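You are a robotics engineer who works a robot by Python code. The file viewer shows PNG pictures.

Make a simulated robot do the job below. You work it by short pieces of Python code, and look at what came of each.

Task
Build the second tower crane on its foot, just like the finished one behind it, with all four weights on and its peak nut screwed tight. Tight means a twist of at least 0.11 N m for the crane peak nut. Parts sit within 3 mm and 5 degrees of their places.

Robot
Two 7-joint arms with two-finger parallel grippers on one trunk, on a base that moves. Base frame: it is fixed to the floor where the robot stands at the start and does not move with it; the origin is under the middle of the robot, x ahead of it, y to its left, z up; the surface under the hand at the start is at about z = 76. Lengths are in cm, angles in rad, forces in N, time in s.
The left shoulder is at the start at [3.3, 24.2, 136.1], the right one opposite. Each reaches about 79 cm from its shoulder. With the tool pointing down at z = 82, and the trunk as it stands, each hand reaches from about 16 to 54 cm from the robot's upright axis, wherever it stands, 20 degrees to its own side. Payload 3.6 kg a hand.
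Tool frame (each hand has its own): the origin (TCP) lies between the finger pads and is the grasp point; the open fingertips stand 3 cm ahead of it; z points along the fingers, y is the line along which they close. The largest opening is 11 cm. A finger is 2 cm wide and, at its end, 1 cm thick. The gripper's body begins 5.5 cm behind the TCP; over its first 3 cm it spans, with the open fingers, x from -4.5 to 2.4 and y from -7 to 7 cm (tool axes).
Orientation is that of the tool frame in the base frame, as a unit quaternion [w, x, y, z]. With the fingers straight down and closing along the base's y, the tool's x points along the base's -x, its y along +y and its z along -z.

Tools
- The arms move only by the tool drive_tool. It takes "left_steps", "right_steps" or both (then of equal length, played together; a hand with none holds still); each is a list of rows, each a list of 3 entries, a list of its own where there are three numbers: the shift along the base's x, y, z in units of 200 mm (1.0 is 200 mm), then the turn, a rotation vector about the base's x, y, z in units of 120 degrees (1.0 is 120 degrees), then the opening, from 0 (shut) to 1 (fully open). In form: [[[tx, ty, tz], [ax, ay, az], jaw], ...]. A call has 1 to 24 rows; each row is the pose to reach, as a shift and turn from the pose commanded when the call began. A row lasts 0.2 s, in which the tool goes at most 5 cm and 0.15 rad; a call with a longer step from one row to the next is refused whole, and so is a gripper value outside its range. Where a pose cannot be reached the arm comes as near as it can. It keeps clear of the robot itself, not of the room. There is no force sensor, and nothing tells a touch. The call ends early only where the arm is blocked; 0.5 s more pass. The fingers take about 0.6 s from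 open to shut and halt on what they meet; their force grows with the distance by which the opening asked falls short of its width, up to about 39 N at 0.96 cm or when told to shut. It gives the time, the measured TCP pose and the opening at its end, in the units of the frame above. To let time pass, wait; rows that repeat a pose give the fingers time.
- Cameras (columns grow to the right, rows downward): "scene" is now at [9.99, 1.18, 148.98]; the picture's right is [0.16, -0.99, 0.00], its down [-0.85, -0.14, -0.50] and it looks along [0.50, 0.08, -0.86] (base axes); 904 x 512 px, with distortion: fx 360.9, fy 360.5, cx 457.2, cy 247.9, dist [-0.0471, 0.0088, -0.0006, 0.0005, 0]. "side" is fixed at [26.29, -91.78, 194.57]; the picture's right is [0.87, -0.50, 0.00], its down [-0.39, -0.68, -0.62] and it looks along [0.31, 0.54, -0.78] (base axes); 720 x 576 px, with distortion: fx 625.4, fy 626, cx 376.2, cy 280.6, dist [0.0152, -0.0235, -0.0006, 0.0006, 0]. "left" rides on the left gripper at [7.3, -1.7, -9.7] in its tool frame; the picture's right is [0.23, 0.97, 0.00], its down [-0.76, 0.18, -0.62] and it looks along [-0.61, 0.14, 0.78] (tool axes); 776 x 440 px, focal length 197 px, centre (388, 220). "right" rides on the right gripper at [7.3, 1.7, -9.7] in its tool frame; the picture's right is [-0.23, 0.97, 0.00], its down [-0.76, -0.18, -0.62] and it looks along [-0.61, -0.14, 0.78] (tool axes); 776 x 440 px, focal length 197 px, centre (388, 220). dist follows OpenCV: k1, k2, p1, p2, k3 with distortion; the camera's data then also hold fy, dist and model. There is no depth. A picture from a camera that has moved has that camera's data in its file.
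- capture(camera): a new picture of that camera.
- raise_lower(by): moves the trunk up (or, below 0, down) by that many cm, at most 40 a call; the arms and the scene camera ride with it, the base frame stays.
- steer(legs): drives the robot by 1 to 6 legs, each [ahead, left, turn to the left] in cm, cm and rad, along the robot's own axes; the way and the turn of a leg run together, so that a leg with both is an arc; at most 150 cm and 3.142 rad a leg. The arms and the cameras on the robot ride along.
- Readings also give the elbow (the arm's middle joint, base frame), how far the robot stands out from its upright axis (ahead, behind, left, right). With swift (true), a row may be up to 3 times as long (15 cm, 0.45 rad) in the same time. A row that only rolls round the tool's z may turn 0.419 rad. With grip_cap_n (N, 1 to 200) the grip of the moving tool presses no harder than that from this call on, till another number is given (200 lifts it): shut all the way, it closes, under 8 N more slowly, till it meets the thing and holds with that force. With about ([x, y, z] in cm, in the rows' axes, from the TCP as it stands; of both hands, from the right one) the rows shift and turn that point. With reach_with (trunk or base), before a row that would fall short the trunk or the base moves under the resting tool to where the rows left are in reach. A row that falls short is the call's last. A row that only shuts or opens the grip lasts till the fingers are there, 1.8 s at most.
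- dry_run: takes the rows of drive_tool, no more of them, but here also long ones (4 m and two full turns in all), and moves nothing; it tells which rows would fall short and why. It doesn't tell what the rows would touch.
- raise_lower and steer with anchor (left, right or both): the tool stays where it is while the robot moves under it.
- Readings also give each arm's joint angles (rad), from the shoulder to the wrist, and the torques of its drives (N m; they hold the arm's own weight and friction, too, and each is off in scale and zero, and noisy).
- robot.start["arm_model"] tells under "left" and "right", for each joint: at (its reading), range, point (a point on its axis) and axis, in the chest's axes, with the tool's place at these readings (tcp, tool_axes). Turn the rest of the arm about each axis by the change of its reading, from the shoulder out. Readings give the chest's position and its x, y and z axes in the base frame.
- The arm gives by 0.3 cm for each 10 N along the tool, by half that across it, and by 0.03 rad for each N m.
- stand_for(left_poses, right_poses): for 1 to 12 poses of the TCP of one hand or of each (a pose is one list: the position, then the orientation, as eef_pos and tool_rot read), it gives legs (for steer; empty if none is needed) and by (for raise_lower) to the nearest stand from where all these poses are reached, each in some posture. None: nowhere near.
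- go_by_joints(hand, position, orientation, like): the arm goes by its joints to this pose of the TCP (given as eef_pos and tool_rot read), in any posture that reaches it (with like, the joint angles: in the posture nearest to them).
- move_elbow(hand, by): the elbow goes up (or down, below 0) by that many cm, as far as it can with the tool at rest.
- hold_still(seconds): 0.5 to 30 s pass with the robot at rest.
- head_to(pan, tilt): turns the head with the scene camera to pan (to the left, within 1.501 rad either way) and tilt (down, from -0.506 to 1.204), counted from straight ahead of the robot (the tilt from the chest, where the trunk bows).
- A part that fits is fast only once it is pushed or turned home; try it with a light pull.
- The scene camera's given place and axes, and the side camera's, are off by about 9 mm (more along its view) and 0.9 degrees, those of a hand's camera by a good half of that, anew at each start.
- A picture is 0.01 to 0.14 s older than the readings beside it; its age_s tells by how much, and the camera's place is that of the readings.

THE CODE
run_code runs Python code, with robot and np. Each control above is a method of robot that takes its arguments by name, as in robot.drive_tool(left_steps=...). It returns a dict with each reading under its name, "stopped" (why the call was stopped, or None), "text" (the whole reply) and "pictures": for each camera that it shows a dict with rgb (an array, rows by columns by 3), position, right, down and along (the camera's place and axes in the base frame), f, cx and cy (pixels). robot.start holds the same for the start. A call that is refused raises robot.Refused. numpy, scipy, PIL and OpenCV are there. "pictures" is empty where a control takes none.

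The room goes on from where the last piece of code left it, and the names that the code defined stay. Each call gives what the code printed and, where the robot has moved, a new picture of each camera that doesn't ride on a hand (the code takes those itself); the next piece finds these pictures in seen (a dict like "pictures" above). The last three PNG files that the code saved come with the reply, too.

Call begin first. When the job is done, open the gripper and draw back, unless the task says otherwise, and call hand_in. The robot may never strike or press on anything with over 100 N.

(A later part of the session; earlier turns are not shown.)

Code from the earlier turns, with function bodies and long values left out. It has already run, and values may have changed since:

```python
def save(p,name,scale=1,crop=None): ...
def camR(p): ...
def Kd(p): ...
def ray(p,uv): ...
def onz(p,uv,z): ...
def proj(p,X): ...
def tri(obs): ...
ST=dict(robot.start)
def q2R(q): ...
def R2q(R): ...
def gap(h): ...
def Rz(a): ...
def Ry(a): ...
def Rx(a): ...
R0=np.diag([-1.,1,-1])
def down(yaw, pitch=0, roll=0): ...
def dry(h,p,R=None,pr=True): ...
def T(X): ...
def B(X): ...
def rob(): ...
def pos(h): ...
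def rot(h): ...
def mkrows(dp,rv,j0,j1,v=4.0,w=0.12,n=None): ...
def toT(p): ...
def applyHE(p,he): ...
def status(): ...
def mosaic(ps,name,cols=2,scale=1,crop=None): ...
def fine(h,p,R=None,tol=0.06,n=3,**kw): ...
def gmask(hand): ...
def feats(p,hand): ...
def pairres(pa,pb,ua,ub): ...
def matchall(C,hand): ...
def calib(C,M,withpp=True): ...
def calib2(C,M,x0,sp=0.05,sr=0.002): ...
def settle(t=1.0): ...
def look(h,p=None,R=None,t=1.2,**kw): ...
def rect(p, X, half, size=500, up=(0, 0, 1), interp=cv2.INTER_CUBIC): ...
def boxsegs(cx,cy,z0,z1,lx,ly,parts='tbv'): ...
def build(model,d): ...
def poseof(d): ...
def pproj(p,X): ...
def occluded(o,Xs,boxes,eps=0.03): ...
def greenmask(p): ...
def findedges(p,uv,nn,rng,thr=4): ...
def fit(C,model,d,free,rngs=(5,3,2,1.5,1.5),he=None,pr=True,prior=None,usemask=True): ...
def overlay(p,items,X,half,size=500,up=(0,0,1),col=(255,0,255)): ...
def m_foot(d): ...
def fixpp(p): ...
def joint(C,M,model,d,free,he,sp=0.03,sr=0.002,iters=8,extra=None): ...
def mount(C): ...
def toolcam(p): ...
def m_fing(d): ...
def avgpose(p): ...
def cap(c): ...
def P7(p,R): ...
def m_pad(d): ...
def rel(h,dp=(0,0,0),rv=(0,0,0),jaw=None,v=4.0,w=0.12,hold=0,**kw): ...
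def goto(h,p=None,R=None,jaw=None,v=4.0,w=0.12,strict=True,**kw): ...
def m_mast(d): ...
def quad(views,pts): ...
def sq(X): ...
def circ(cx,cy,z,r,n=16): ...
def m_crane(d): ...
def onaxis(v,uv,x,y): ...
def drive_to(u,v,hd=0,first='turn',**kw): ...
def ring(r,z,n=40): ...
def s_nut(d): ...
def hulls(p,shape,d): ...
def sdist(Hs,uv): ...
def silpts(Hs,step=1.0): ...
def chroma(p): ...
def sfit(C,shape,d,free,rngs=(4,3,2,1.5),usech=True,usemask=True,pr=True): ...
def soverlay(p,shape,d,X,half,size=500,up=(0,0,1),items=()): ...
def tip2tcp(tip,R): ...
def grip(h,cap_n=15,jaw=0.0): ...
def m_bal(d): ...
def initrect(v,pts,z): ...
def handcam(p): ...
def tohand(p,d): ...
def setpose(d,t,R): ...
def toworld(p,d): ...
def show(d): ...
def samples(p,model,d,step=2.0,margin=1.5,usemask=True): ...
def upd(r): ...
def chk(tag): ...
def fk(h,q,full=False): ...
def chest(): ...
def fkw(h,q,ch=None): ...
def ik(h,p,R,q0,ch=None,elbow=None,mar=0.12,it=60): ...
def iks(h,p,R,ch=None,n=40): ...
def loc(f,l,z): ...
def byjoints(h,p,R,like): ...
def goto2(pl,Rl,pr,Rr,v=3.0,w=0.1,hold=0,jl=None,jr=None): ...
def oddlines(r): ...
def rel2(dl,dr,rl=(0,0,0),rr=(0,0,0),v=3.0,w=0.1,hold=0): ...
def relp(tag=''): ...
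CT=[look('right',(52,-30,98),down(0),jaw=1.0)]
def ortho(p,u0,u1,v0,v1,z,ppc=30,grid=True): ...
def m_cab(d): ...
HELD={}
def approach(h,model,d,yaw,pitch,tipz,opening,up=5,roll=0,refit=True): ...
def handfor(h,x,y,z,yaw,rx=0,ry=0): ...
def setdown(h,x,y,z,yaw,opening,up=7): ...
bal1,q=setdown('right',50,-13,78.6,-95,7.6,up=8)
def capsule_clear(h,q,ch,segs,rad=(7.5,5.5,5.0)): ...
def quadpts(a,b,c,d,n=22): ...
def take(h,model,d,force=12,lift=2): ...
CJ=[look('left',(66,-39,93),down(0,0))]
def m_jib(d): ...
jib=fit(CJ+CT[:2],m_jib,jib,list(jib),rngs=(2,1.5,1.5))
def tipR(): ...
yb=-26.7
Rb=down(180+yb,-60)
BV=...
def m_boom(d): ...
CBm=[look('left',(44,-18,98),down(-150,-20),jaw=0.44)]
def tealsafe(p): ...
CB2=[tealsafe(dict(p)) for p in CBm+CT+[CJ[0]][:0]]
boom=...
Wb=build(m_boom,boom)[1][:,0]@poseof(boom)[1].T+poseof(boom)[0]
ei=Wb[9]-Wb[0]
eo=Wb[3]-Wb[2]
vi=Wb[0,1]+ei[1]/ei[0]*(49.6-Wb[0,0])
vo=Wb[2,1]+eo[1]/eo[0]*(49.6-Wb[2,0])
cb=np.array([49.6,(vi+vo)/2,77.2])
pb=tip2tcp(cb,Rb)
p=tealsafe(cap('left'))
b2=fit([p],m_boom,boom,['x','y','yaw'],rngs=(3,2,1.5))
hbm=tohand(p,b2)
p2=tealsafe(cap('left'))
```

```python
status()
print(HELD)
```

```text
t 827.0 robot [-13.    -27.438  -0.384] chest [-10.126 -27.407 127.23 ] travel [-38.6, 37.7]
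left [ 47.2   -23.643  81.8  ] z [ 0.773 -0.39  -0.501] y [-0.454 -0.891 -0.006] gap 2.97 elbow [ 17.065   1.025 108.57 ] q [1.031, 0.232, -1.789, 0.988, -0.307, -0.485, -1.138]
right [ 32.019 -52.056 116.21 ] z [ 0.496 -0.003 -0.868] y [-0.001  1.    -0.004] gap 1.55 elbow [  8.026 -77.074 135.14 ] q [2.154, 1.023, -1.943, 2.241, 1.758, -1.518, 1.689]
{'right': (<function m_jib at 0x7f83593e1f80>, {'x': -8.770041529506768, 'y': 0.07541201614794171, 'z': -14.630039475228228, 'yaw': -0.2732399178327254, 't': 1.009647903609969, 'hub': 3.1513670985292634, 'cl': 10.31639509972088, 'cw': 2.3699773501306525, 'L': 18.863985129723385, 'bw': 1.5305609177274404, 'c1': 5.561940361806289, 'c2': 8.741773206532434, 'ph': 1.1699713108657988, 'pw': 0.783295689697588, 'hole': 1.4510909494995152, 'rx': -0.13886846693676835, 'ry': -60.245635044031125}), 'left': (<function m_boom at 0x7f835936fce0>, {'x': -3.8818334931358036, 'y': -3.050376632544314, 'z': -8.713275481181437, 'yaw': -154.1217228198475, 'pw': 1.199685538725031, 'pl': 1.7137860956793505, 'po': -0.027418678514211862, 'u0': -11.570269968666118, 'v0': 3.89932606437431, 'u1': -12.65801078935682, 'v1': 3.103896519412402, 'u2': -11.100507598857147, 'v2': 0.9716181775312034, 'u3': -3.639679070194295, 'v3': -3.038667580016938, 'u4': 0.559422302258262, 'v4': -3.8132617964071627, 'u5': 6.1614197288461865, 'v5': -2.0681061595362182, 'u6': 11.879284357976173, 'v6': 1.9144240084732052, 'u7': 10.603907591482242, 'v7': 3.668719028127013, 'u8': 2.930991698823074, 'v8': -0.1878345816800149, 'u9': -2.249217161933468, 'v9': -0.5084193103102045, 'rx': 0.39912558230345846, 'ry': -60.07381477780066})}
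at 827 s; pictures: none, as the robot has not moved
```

```python
def boompts(d=None):
    d=d or HELD['left'][1]
    a=np.array([d['u6'],d['v6'],0]);b=np.array([d['u7'],d['v7'],0]); m=(a+b)/2; e=(b-a)/np.linalg.norm(b-a); n=np.array([e[1],-e[0],0])
    return m+n*d['pl']+[0,0,-0.9],n,e
def tipL(p=None,R=None):
    p=pos('left') if p is None else p; R=rot('left') if R is None else R
    t,Rr=poseof(HELD['left'][1]); return p+R@R0@(t+Rr@boompts()[0])
print(tipL(),tipR())
goto('left',(47.2,-23.6,90),None,v=2); print(gap('left'))
for p,R in [((38,-16,100),down(153.3,-55)),((31,-12,113),down(153.3,-5))]:
    goto('left',p,R,v=2.5,w=0.08); print(gap('left'),tipL(),ST['left_joint angles'])
status()
```

```text
[ 69.737 -21.675  79.883] [ 32.15  -52.051  88.84 ]
2.97
2.97 [ 60.564 -13.765  96.591] [1.477, 0.777, -1.923, 2.039, 0.41, -0.955, -1.377]
2.96 [44.553 -5.505 95.958] [2.194, 0.635, -2.094, 1.951, 2.269, -1.412, -2.037]
t 833.1 robot [-13.    -27.438  -0.384] chest [-10.215 -27.39  127.44 ] travel [-38.6, 37.7]
left [ 30.893 -11.892 112.93 ] z [ 0.071 -0.043 -0.997] y [-0.45  -0.893  0.007] gap 2.96 elbow [ 15.561  13.103 139.75 ] q [2.194, 0.635, -2.094, 1.951, 2.269, -1.412, -2.037]
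right [ 32.025 -52.037 116.21 ] z [ 0.496 -0.005 -0.869] y [-0.001  1.    -0.006] gap 1.55 elbow [  8.269 -76.657 135.32 ] q [2.149, 1.023, -1.944, 2.241, 1.754, -1.517, 1.689]
at 833 s; pictures: scene, side
```

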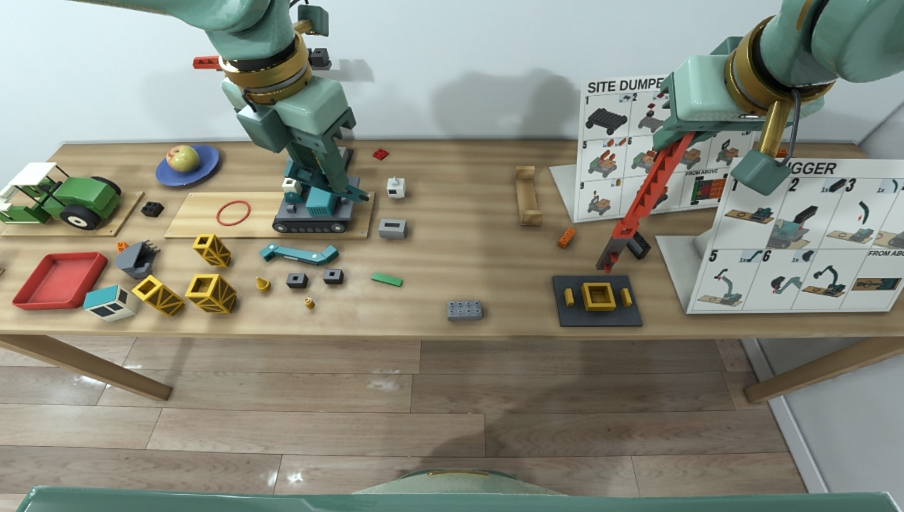

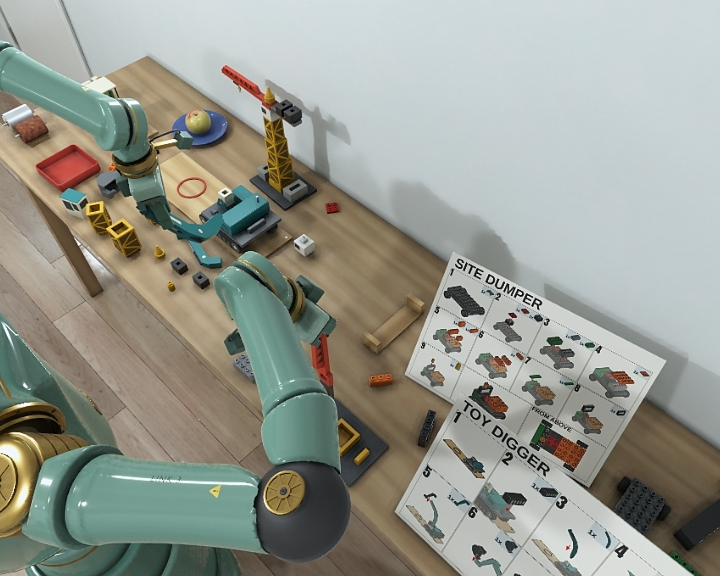

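```python
for yaw,pit in [(-150,-5),(-90,-5),(-45,0),(0,0),(0,30)]:
    goto('left',(31,-12,113),down(yaw,pit),v=2.5,w=0.1); print(yaw,gap('left'),tipL(),ST['left_joint angles'])
status()
settle(1.0); pl=cap('left'); pr=cap('right'); mosaic([pl,pr],'a.png',cols=1,scale=1.4)
```

```text
-150 2.96 [33.043  3.157 96.224] [2.286, 0.525, -2.208, 1.925, 2.32, -1.384, -1.056]
-90 2.96 [19.056 -2.573 96.109] [2.239, 0.508, -2.162, 1.857, 2.412, -1.513, -0.003]
-45 2.96 [ 16.784 -14.886  95.31 ] [2.257, 0.548, -2.185, 1.876, 2.412, -1.415, 0.709]
0 2.96 [ 23.128 -23.942  95.435] [2.255, 0.545, -2.19, 1.866, 2.414, -1.412, 1.485]
0 2.99 [ 33.123 -24.026  93.906] [2.316, 0.627, -2.218, 2.264, 1.623, -1.264, 2.039]
t 843.9 robot [-13.    -27.438  -0.384] chest [-10.267 -27.427 127.3  ] travel [-38.6, 37.7]
left [ 31.032 -12.018 113.06 ] z [ 0.503  0.    -0.864] y [-0.004  1.    -0.002] gap 2.99 elbow [ 14.145  13.055 142.2  ] q [2.316, 0.627, -2.218, 2.264, 1.623, -1.264, 2.039]
right [ 31.96  -51.944 116.27 ] z [ 0.496 -0.003 -0.868] y [-0.001  1.    -0.004] gap 1.55 elbow [  8.302 -76.856 135.04 ] q [2.154, 1.023, -1.943, 2.241, 1.758, -1.518, 1.689]
at 845 s; pictures: scene, side, a.png
```

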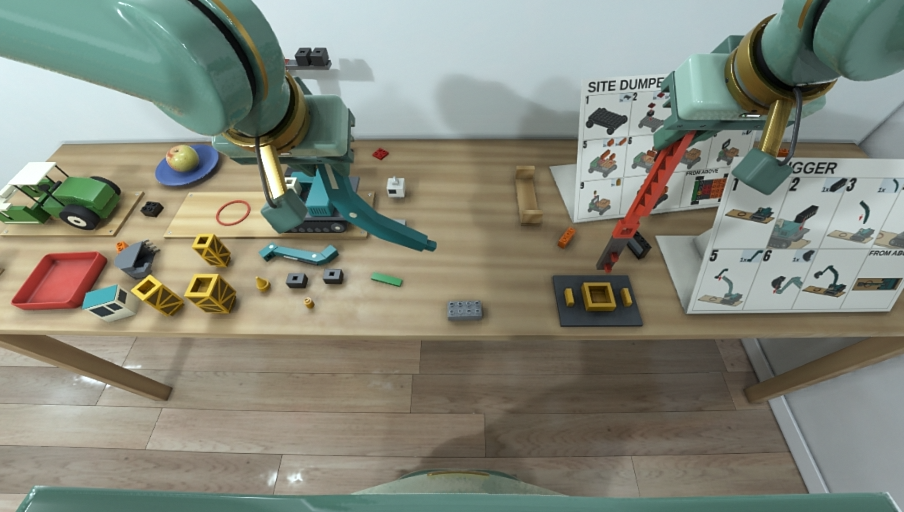

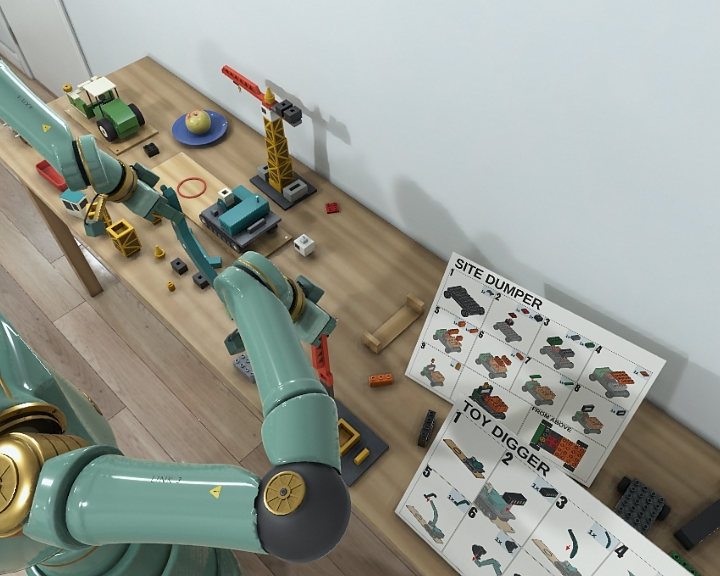

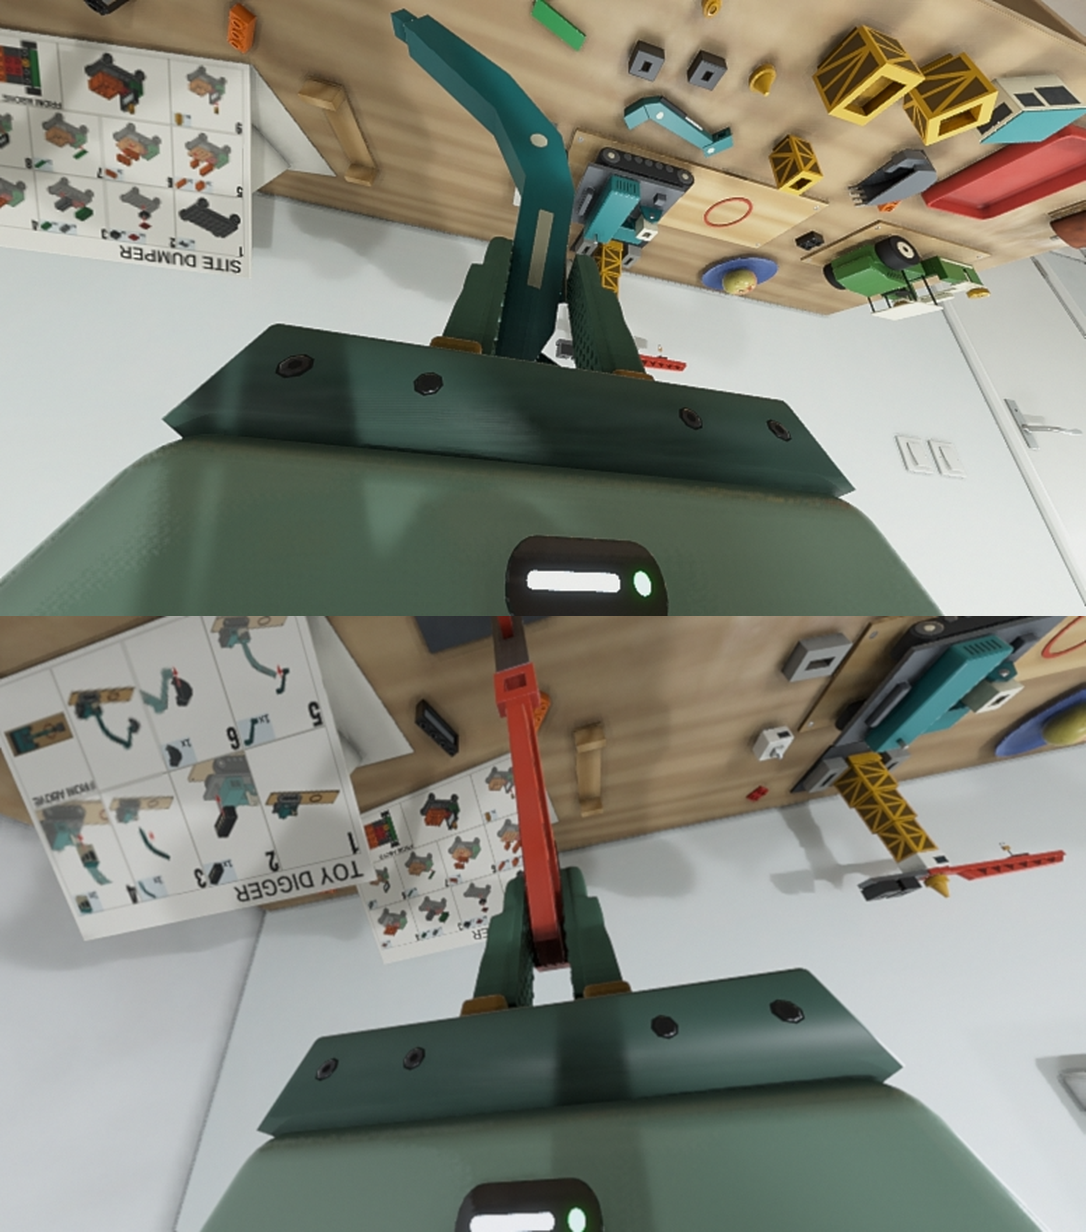

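```python
hb=fit([tealsafe(handcam(pl))],m_boom,HELD['left'][1],['x','y','yaw','ry'],rngs=(2,1.5,1.5)); show(HELD['left'][1])
goto('left',(31,-13,102),None,v=2.5); goto('right',(38,-35,114),None,v=2.5); settle(1.2)
pl=cap('left'); pr=cap('right'); ps=toT(cap('scene')) if False else None
wj=toworld(pr,HELD['right'][1]); wb=toworld(pl,HELD['left'][1])
print(tipL(),tipR(),gap('left'),gap('right'))
a=overlay(pl,[(m_jib,wj)],tipR()+[0,0,7],10,size=700)
b=overlay(tealsafe(pl),[(m_boom,wb)],tipL()+[0,4,5],9,size=700)
mosaic([a,b],'a.png')
```

```text
{'x': -3.883, 'y': -2.983, 'yaw': -154.312, 'ry': -58.679} n 269 med [0.35]
{'x': -3.882, 'y': -3.05, 'z': -8.713, 'yaw': -154.122, 'rx': 0.399, 'ry': -60.074}
[ 33.164 -24.917  82.896] [ 38.263 -35.066  86.51 ] 2.99 1.55
at 850 s; pictures: scene, side, a.png
```

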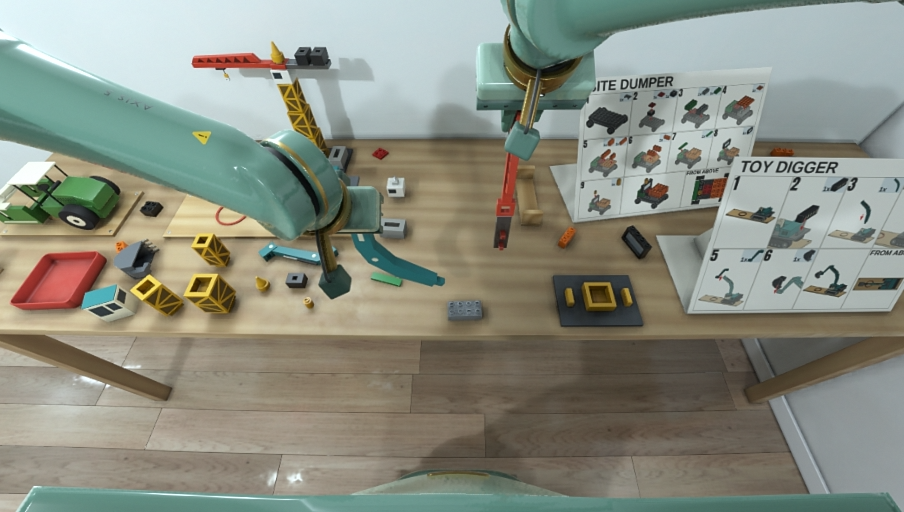

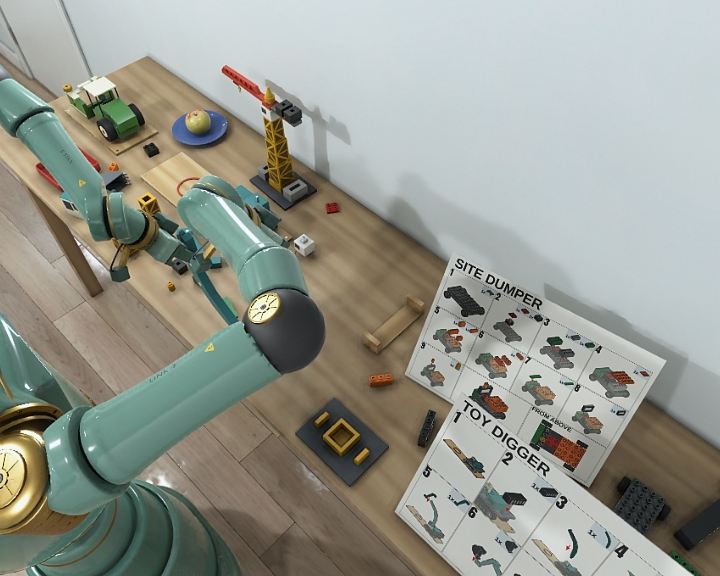

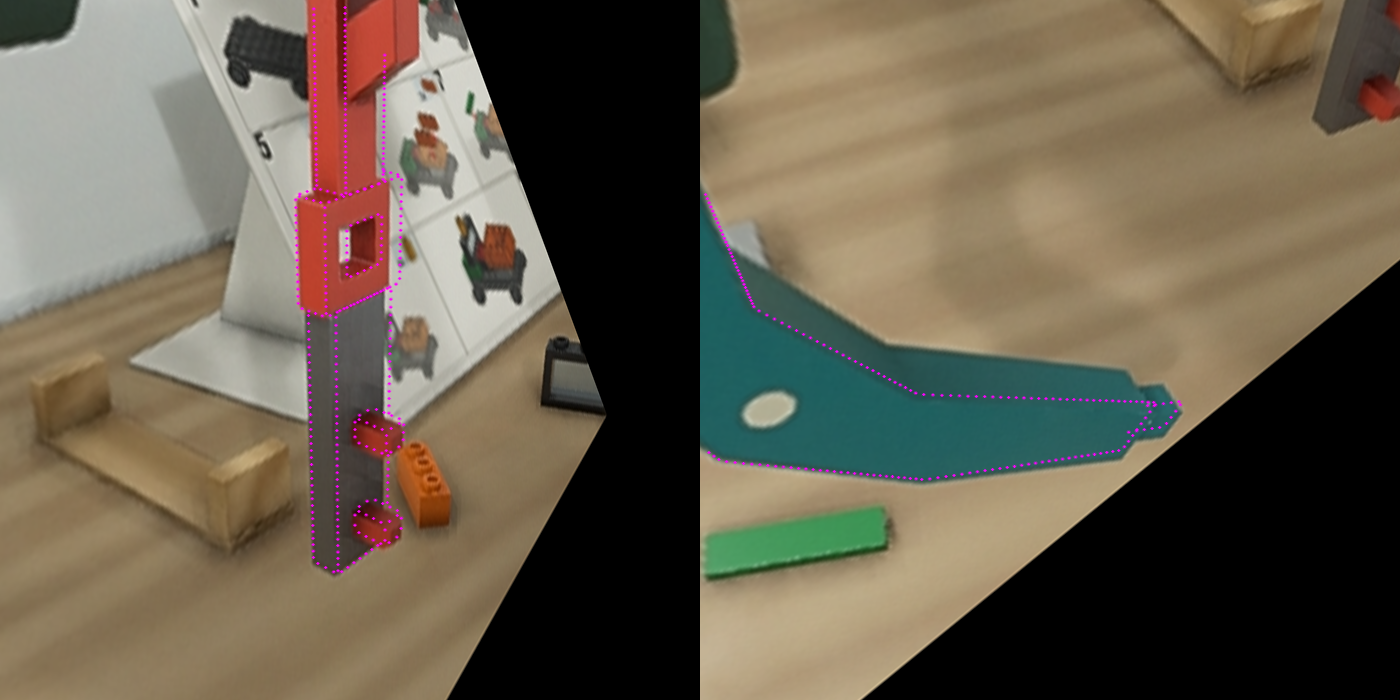

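```python
hb=fit([tealsafe(handcam(pl))],m_boom,hb,['x','y','yaw','ry'],rngs=(2,1.5,1.5)); HELD['left']=(m_boom,hb)
wb=toworld(pl,hb); print(tipL())
# contact points in hand frames
def cL_():
    d=HELD['left'][1]; tip,n,e=boompts(d); t,R=poseof(d)
    return [t+R@(tip+s*e*d['pw']/2) for s in(-1,1)]
def cR_():
    d=HELD['right'][1]; t,R=poseof(d)
    return [t+R@np.array([-d['cl'],s*d['cw']/2,-0.5]) for s in(-1,1)]
def W(h,x,p=None,R=None): return (pos(h) if p is None else p)+(rot(h) if R is None else R)@R0@x
print([W('left',x) for x in cL_()],[W('right',x) for x in cR_()])
tp=poseof(wb); print('peg dir',tp[1]@boompts()[1],'boom normal',tp[1][:,2])
print('boom outline',[np.round(tp[0]+tp[1]@np.array([hb[f'u{i}'],hb[f'v{i}'],0])-tipL(),1) for i in range(10)])
goto('right',(25,-40,112),None,v=2.5); settle(1.0); pr=cap('right'); pl=cap('left'); wb=toworld(pl,hb)
a=overlay(tealsafe(pr),[(m_boom,wb)],tipL()+[0,4,5],10,size=700)
b=overlay(tealsafe(pl),[(m_boom,wb)],tipL()+[0,2,3],6,size=700)
mosaic([a,b],'a.png')
```

```text
{'x': -3.794, 'y': -2.982, 'yaw': -154.294, 'ry': -58.042} n 262 med [0.29]
[ 32.894 -24.82   82.883]
[array([ 32.875, -24.538,  82.354]), array([ 32.913, -25.103,  83.412])] [array([ 38.262, -36.251,  86.509]), array([ 38.265, -33.881,  86.51 ])]
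peg dir [-0.006 -0.881 -0.473] boom normal [-0.999 -0.01   0.031]
boom outline [array([-0.3, 10.4, 21.8]), array([-0.3, 11.6, 22.5]), array([-0.4, 12.9, 20.1]), array([-0.7, 13.2, 11.7]), array([-0.8, 12.1,  7.6]), array([-0.9,  8.1,  3.3]), array([-0.9,  2. , -0.1]), array([-0.9,  1. ,  1.8]), array([-0.8,  7.8,  7. ]), array([-0.7, 10.3, 11.5])]
at 852 s; pictures: scene, side, a.png
```

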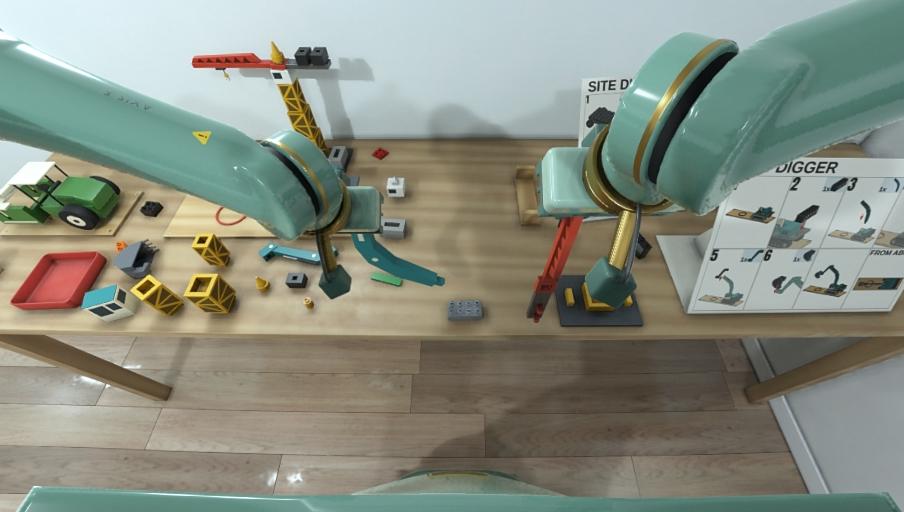

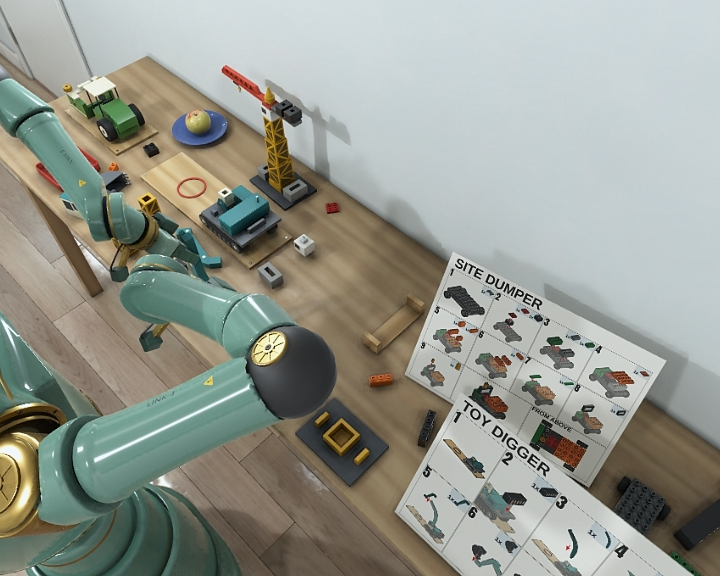

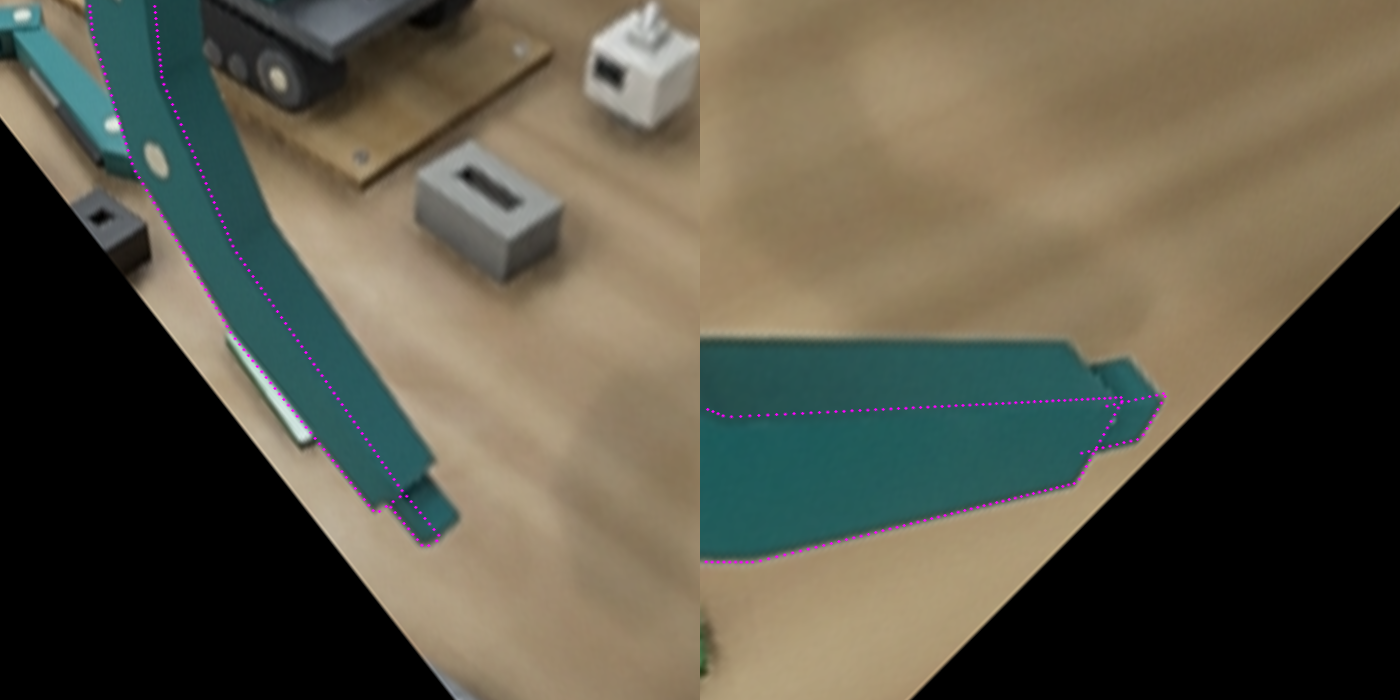

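```python
def fitboom(p=None,store=True,rngs=(2,1.5,1.5,1.5)):
    p=p or cap('left'); d=fit([tealsafe(handcam(p))],m_boom,HELD['left'][1],['x','y','yaw','ry'],rngs=rngs)
    if store: HELD['left']=(m_boom,d)
    return d
def fitjib(p=None,store=True):
    p=p or cap('right'); d=fit([handcam(p)],m_jib,HELD['right'][1],['x','y','yaw'],rngs=(2,1.5,1.5))
    if store: HELD['right']=(m_jib,d)
    return d
fitboom(pl); settle(10); fitboom(); fitboom(); show(HELD['right'][1]); fitjib(store=False)
print(gap('left'),gap('right'))
```

```text
{'x': -3.789, 'y': -2.977, 'yaw': -154.312, 'ry': -57.984} n 258 med [0.29]
{'x': -3.789, 'y': -2.977, 'yaw': -154.307, 'ry': -57.892} n 263 med [0.29]
{'x': -3.794, 'y': -2.978, 'yaw': -154.304, 'ry': -57.922} n 262 med [0.31]
{'x': -8.77, 'y': 0.075, 'z': -14.63, 'yaw': -0.273, 'rx': -0.139, 'ry': -60.246}
{'x': -8.679, 'y': 0.061, 'yaw': -0.178} n 300 med [0.25]
2.99 1.55
at 862 s; pictures: scene, side
```

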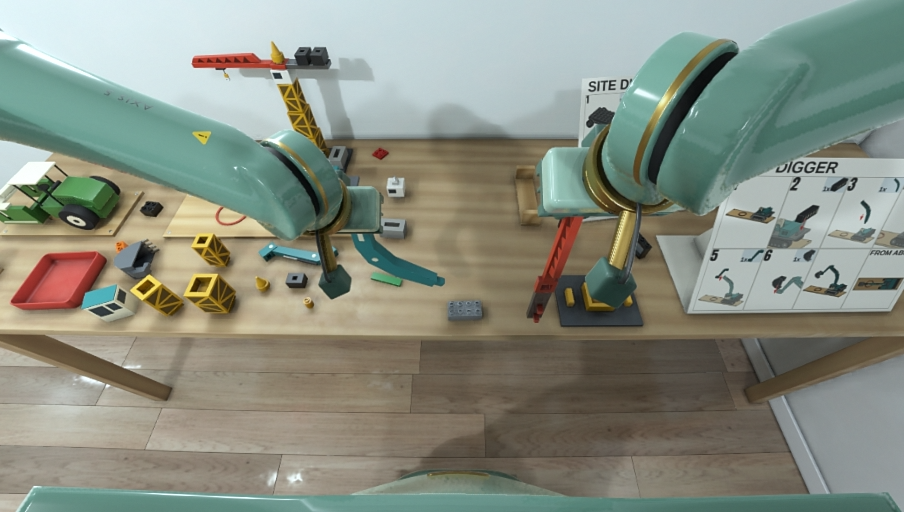

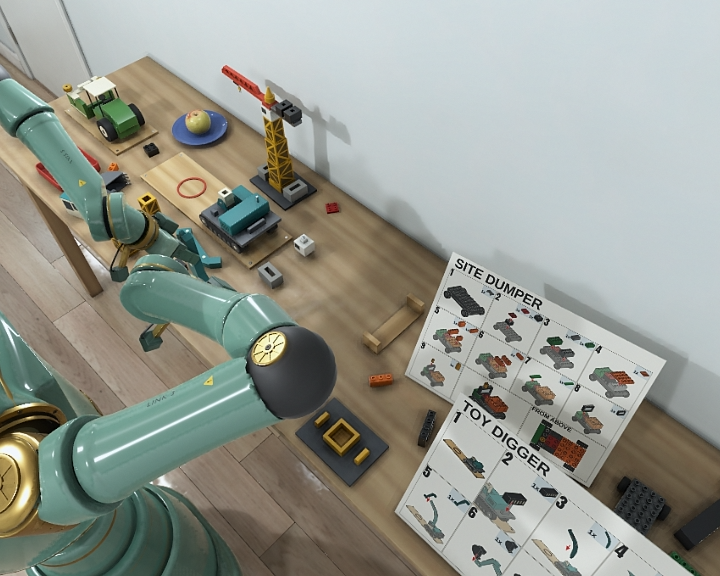

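```python
def tilt(yaw,pitch,roll): return Rz(yaw)@Rx(roll)@Ry(-pitch)@R0
print(tilt(0,30,12)[:,2])
goto2((22,12,110),None,(25,-36,114),None,v=2.5)
drive_to(-1,-20,0); r=settle(1.0); print([l for l in r['text'].split('\n') if l.startswith('stands')]); status()
print(tipL(),tipR())
dry('right',(49.5,-7.5,104.2))
pr=cap('right'); bal1=fit([pr],m_bal,bal1,['x','y','yaw'],rngs=(6,4,2,1.5))
save(overlay(pr,[(m_bal,bal1)],(49.7,-10,77),10,size=700),'a.png')
```

```text
[ 0.5    0.18  -0.847]
robot at [ -0.754 -20.014  -0.613]
['stands out: [40.5, 31.6, 62.1, 42.2]']
t 868.4 robot [ -0.77  -20.03   -0.613] chest [  1.825 -20.06  127.51 ] travel [-38.9, 37.4]
left [ 34.006  19.395 109.95 ] z [ 0.503 -0.    -0.864] y [-0.002  1.    -0.002] gap 2.99 elbow [  0.119  35.172 123.83 ] q [2.175, 1.822, -2.065, 2.463, 1.607, -1.508, 1.152]
right [ 36.763 -28.64  114.14 ] z [ 0.498 -0.001 -0.867] y [-0.002  1.    -0.003] gap 1.55 elbow [ 29.558 -55.591 140.91 ] q [2.169, 0.449, -1.936, 2.347, 1.765, -1.562, 2.382]
[35.786  7.495 90.774] [ 36.968 -28.592  86.77 ]
every row is in reach
{'x': 49.674, 'y': -13.024, 'yaw': -94.851} n 89 med [0.13]
at 868 s; pictures: scene, side, a.png
```

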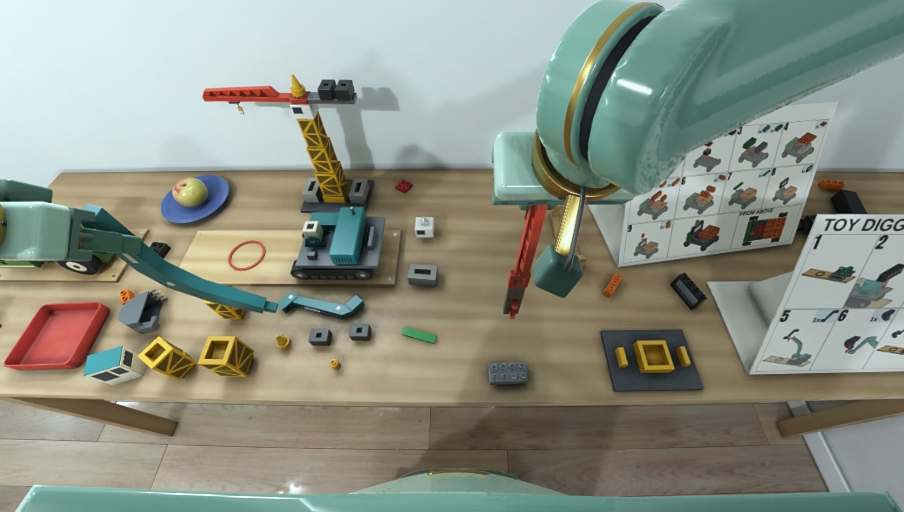

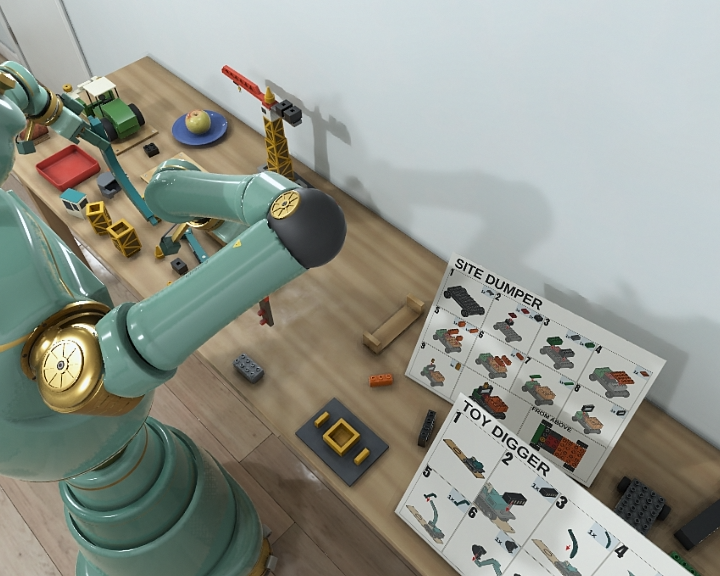

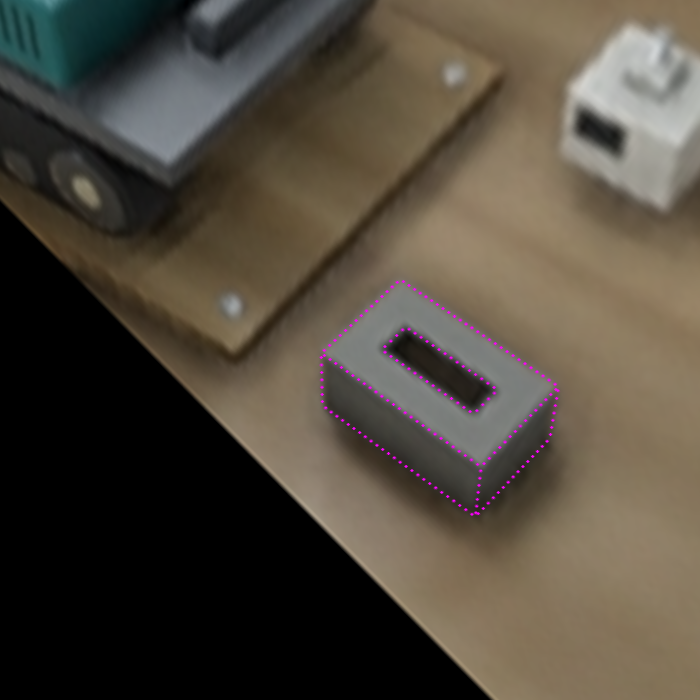

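```python
def tcpfor(h,x,X,R): return np.array(X,float)-R@R0@x
RR0=tilt(0,30,0); mid_=np.mean(cR_(),0)
X=np.array([49.85,-8.5,77.3])
goto('right',tcpfor('right',mid_,X+[0,0,9.5],RR0),RR0,v=2.5)
goto('right',tcpfor('right',mid_,X+[0,0,2.5],RR0),RR0,v=1.5); settle(1.0); print(tipR())
pl=cap('left'); pr=cap('right')
a=overlay(pl,[(m_bal,bal1),(m_jib,toworld(pr,HELD['right'][1]))],(49.7,-10,79),8,size=700)
b=overlay(pr,[(m_bal,bal1),(m_jib,toworld(pr,HELD['right'][1]))],(49.7,-10,79),8,size=700)
mosaic([a,b],'a.png'); status()
```

```text
[49.874 -8.594 79.992]
t 873.3 robot [ -0.77  -20.03   -0.613] chest [  1.837 -20.053 127.51 ] travel [-38.9, 37.4]
left [ 34.009  19.405 109.94 ] z [ 0.503 -0.    -0.864] y [-0.002  1.    -0.002] gap 2.99 elbow [  0.119  35.172 123.83 ] q [2.175, 1.822, -2.065, 2.463, 1.607, -1.508, 1.152]
right [ 49.544  -8.758 107.36 ] z [ 0.502  0.001 -0.865] y [0.001 1.    0.002] gap 1.55 elbow [ 33.333 -35.925 131.83 ] q [1.833, -0.197, -1.911, 1.314, 1.717, -1.459, 2.03]
at 873 s; pictures: scene, side, a.png
```

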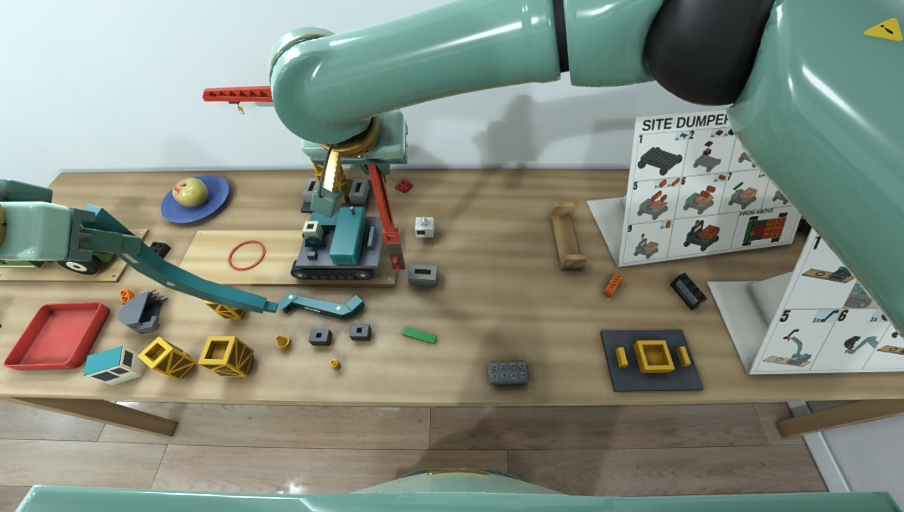

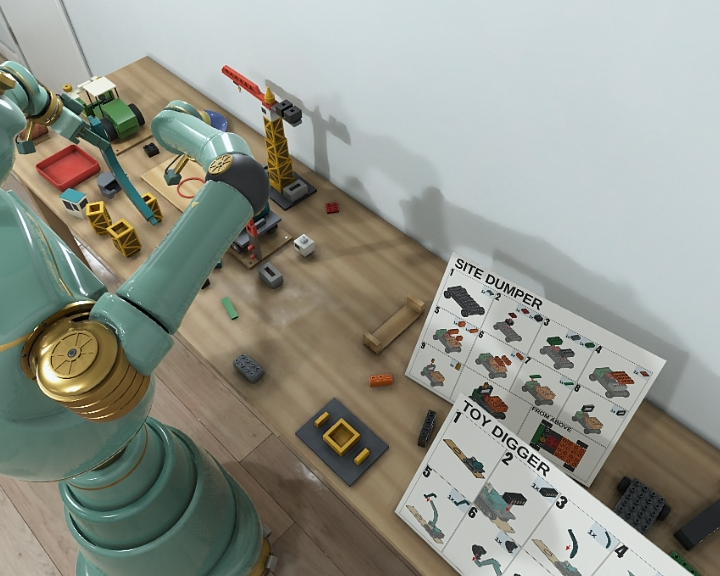

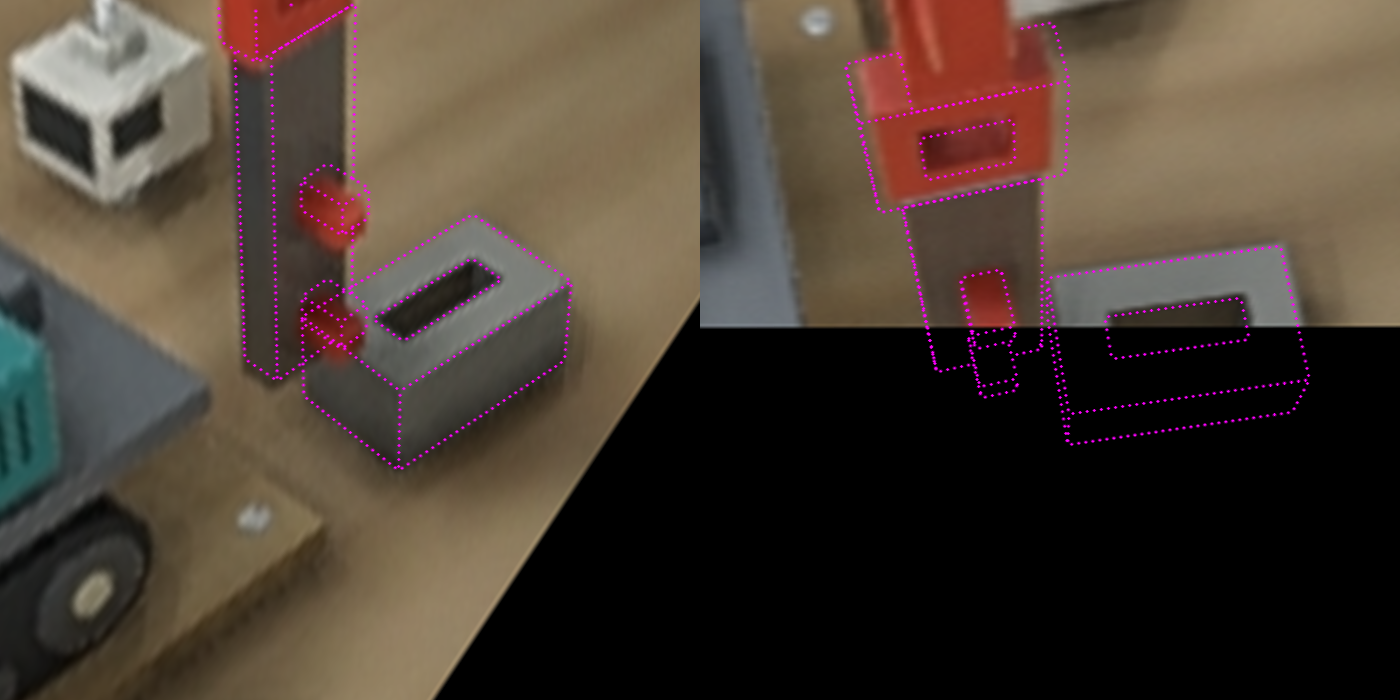

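```python
goto('right',tcpfor('right',mid_,X+[0,0.1,0],RR0),RR0,v=0.8); settle(0.6); print(tipR())
goto('right',tcpfor('right',mid_,X+[-0.2,-6.5,0],RR0),RR0,v=0.7); settle(0.8)
pl=cap('left'); d=fit([pl],m_bal,{**bal1,'y':bal1['y']-5.9,'yaw':-90},['x','y','yaw'],rngs=(4,3,2,1.5))
save(overlay(pl,[(m_bal,d)],(49.7,-18,79),8,size=600),'a.png')
```

```text
[50.027 -8.369 77.242]
{'x': 49.627, 'y': -19.046, 'yaw': -89.418} n 117 med [0.15]
at 878 s; pictures: scene, side, a.png
```

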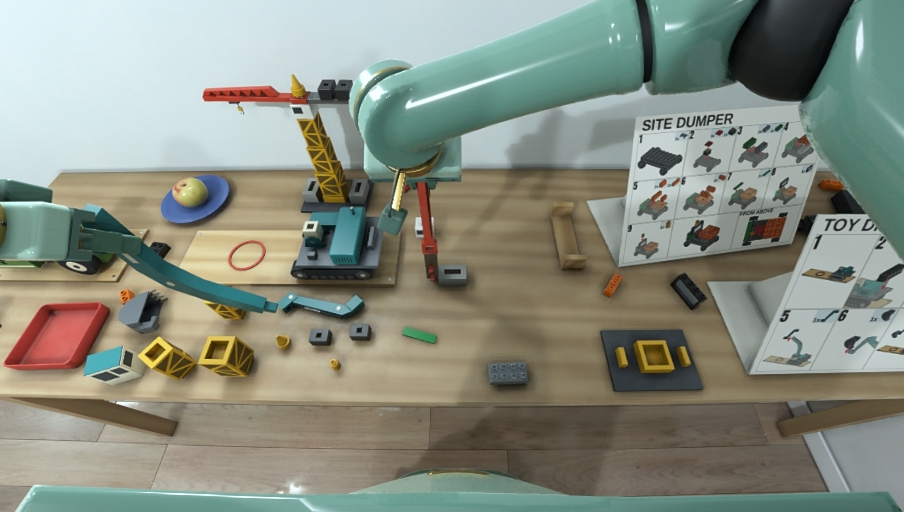

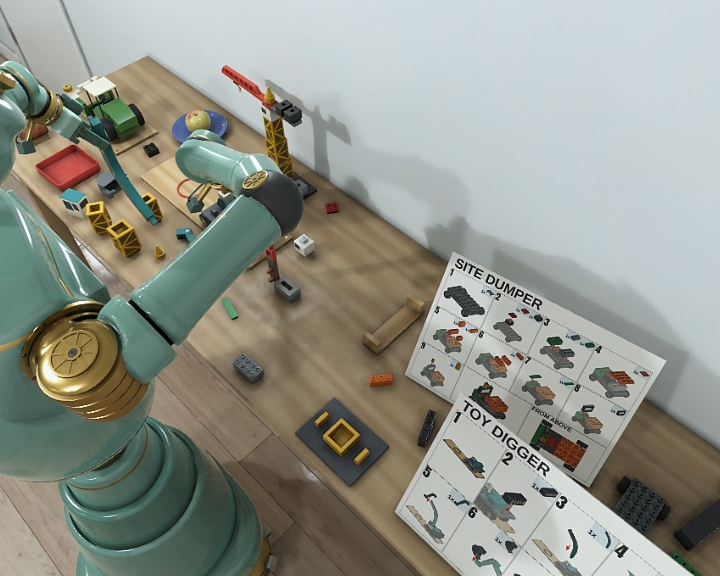

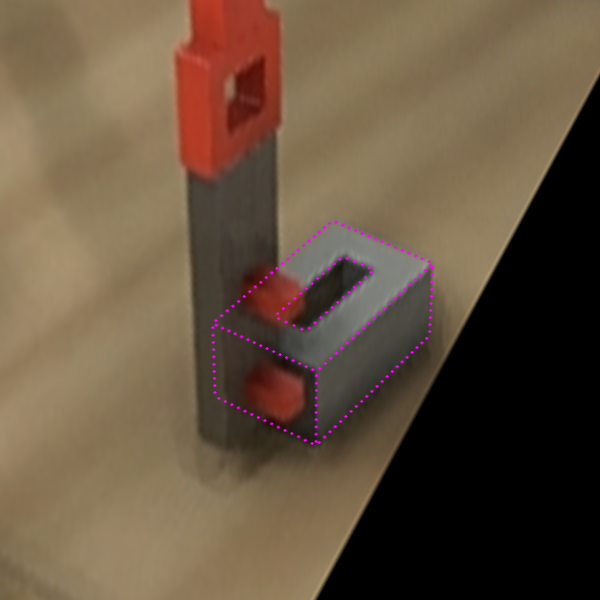

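```python
goto('right',tcpfor('right',mid_,X+[-0.2,-11.5,0],RR0),RR0,v=0.7); rel('right',(0,0.7,0),v=0.7); rel('right',(0,0,6),v=2)
ROLL=8
def tong(c,half,hd=0,pit=30,rollR=None):
    rollR=ROLL if rollR is None else rollR
    RL=tilt(hd,pit+2,0); RR=tilt(hd,pit,rollR); lat=Rz(hd)@[0,1,0]; c=np.array(c,float)
    return tcpfor('left',cL_()[1],c+lat*half,RL),RL,tcpfor('right',cR_()[1],c-lat*half,RR),RR
def tips():
    a,b=W('left',cL_()[1]),W('right',cR_()[1]); return a,b
def ptips():
    a,b=tips(); d=(a-b)@Rz(rob()[2]); print('tips',a,b,'diff(robot axes)',d,'gaps',gap('left'),gap('right')); return d
c=np.array([49.6,-24.05,77.4])
t_=tong(c+[0,0,6],4.0); print(t_[0],t_[2])
goto('right',t_[2],t_[3],v=2); goto('left',(36,-2,108),None,v=2.5); goto('left',t_[0],t_[1],v=2); settle(1.0); ptips(); status()
pl=cap('left'); pr=cap('right')
bal1=fit([pl,pr],m_bal,{**d,'y':-24.05},['x','y','yaw'],rngs=(4,3,2,1.5))
it=[(m_bal,bal1),(m_jib,toworld(pr,HELD['right'][1])),(m_boom,toworld(pl,HELD['left'][1]))]
mosaic([overlay(p,it,c+[0,0,4],9,size=700) for p in(pl,pr)],'a.png')
```

```text
[ 47.249  -7.895 102.004] [ 49.333 -33.154 110.315]
>> ['left hand out of reach, approached as far as the arm can: row 2 (row 2: joint 4 at its end (1 is at the shoulder); short by 1.3 cm and 0.0 rad)']
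goto left off 18.12 0 [ 34.607  15.991 109.69 ]
Traceback (most recent call last):
  File "code104", line 13, in <module>
    goto('right',t_[2],t_[3],v=2); goto('left',(36,-2,108),None,v=2.5); goto('left',t_[0],t_[1],v=2); settle(1.0); ptips(); status()
                                   ~~~~^^^^^^^^^^^^^^^^^^^^^^^^^^^^^^^
  File "code21", line 23, in goto
    if strict and (e>1.2 or ea>0.06): raise RuntimeError('fell short')
                                      ^^^^^^^^^^^^^^^^^^^^^^^^^^^^^^^^
RuntimeError: fell short
at 885 s; pictures: scene, side
```

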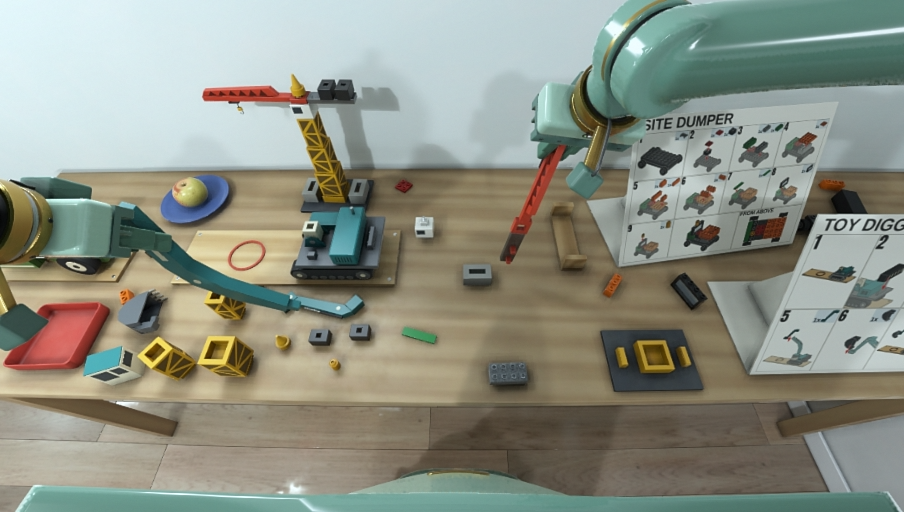

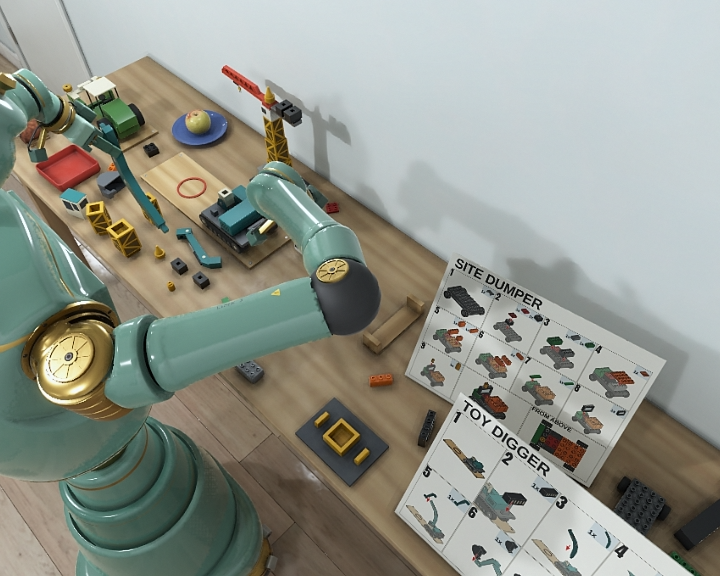

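```python
goto('left',(44,14,110),None,v=2.5); goto('left',(47,-4,108),None,v=2.5); goto('left',t_[0],t_[1],v=2); settle(1.0); ptips(); status()
pl=cap('left'); pr=cap('right')
bal1=fit([pl,pr],m_bal,{**d,'y':-24.05},['x','y','yaw'],rngs=(4,3,2,1.5))
it=[(m_bal,bal1),(m_jib,toworld(pr,HELD['right'][1])),(m_boom,toworld(pl,HELD['left'][1]))]
mosaic([overlay(p,it,c+[0,0,4],9,size=700) for p in(pl,pr)],'a.png')
```

```text
tips [ 49.423 -20.231  83.7  ] [ 49.633 -28.007  83.274] diff(robot axes) [-0.293  7.773  0.426] gaps 2.99 1.55
t 890.8 robot [ -0.77  -20.03   -0.613] chest [  1.576 -19.984 128.19 ] travel [-39.5, 36.8]
left [ 47.247  -7.961 102.25 ] z [ 0.524 -0.007 -0.852] y [ 0.004  1.    -0.006] gap 2.99 elbow [ 31.764  18.115 130.4  ] q [1.784, 0.546, -2.061, 2.021, 1.267, -1.36, 2.11]
right [ 49.27  -33.154 110.18 ] z [ 0.503  0.122 -0.855] y [-0.002  0.99   0.141] gap 1.55 elbow [ 28.98 -61.28 133.9 ] q [1.915, 0.66, -1.946, 2.0, 1.492, -1.253, 1.869]
Traceback (most recent call last):
  File "code105", line 3, in <module>
    bal1=fit([pl,pr],m_bal,{**d,'y':-24.05},['x','y','yaw'],rngs=(4,3,2,1.5))
  File "code13", line 94, in fit
    s=least_squares(f,x0,loss='soft_l1' if rng>2 else 'cauchy',f_scale=0.4,x_scale='jac',max_nfev=15)
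  File "code13", line 92, in f
    return np.concatenate(out)
           ~~~~~~~~~~~~~~^^^^^
ValueError: need at least one array to concatenate
at 891 s; pictures: scene, side
```

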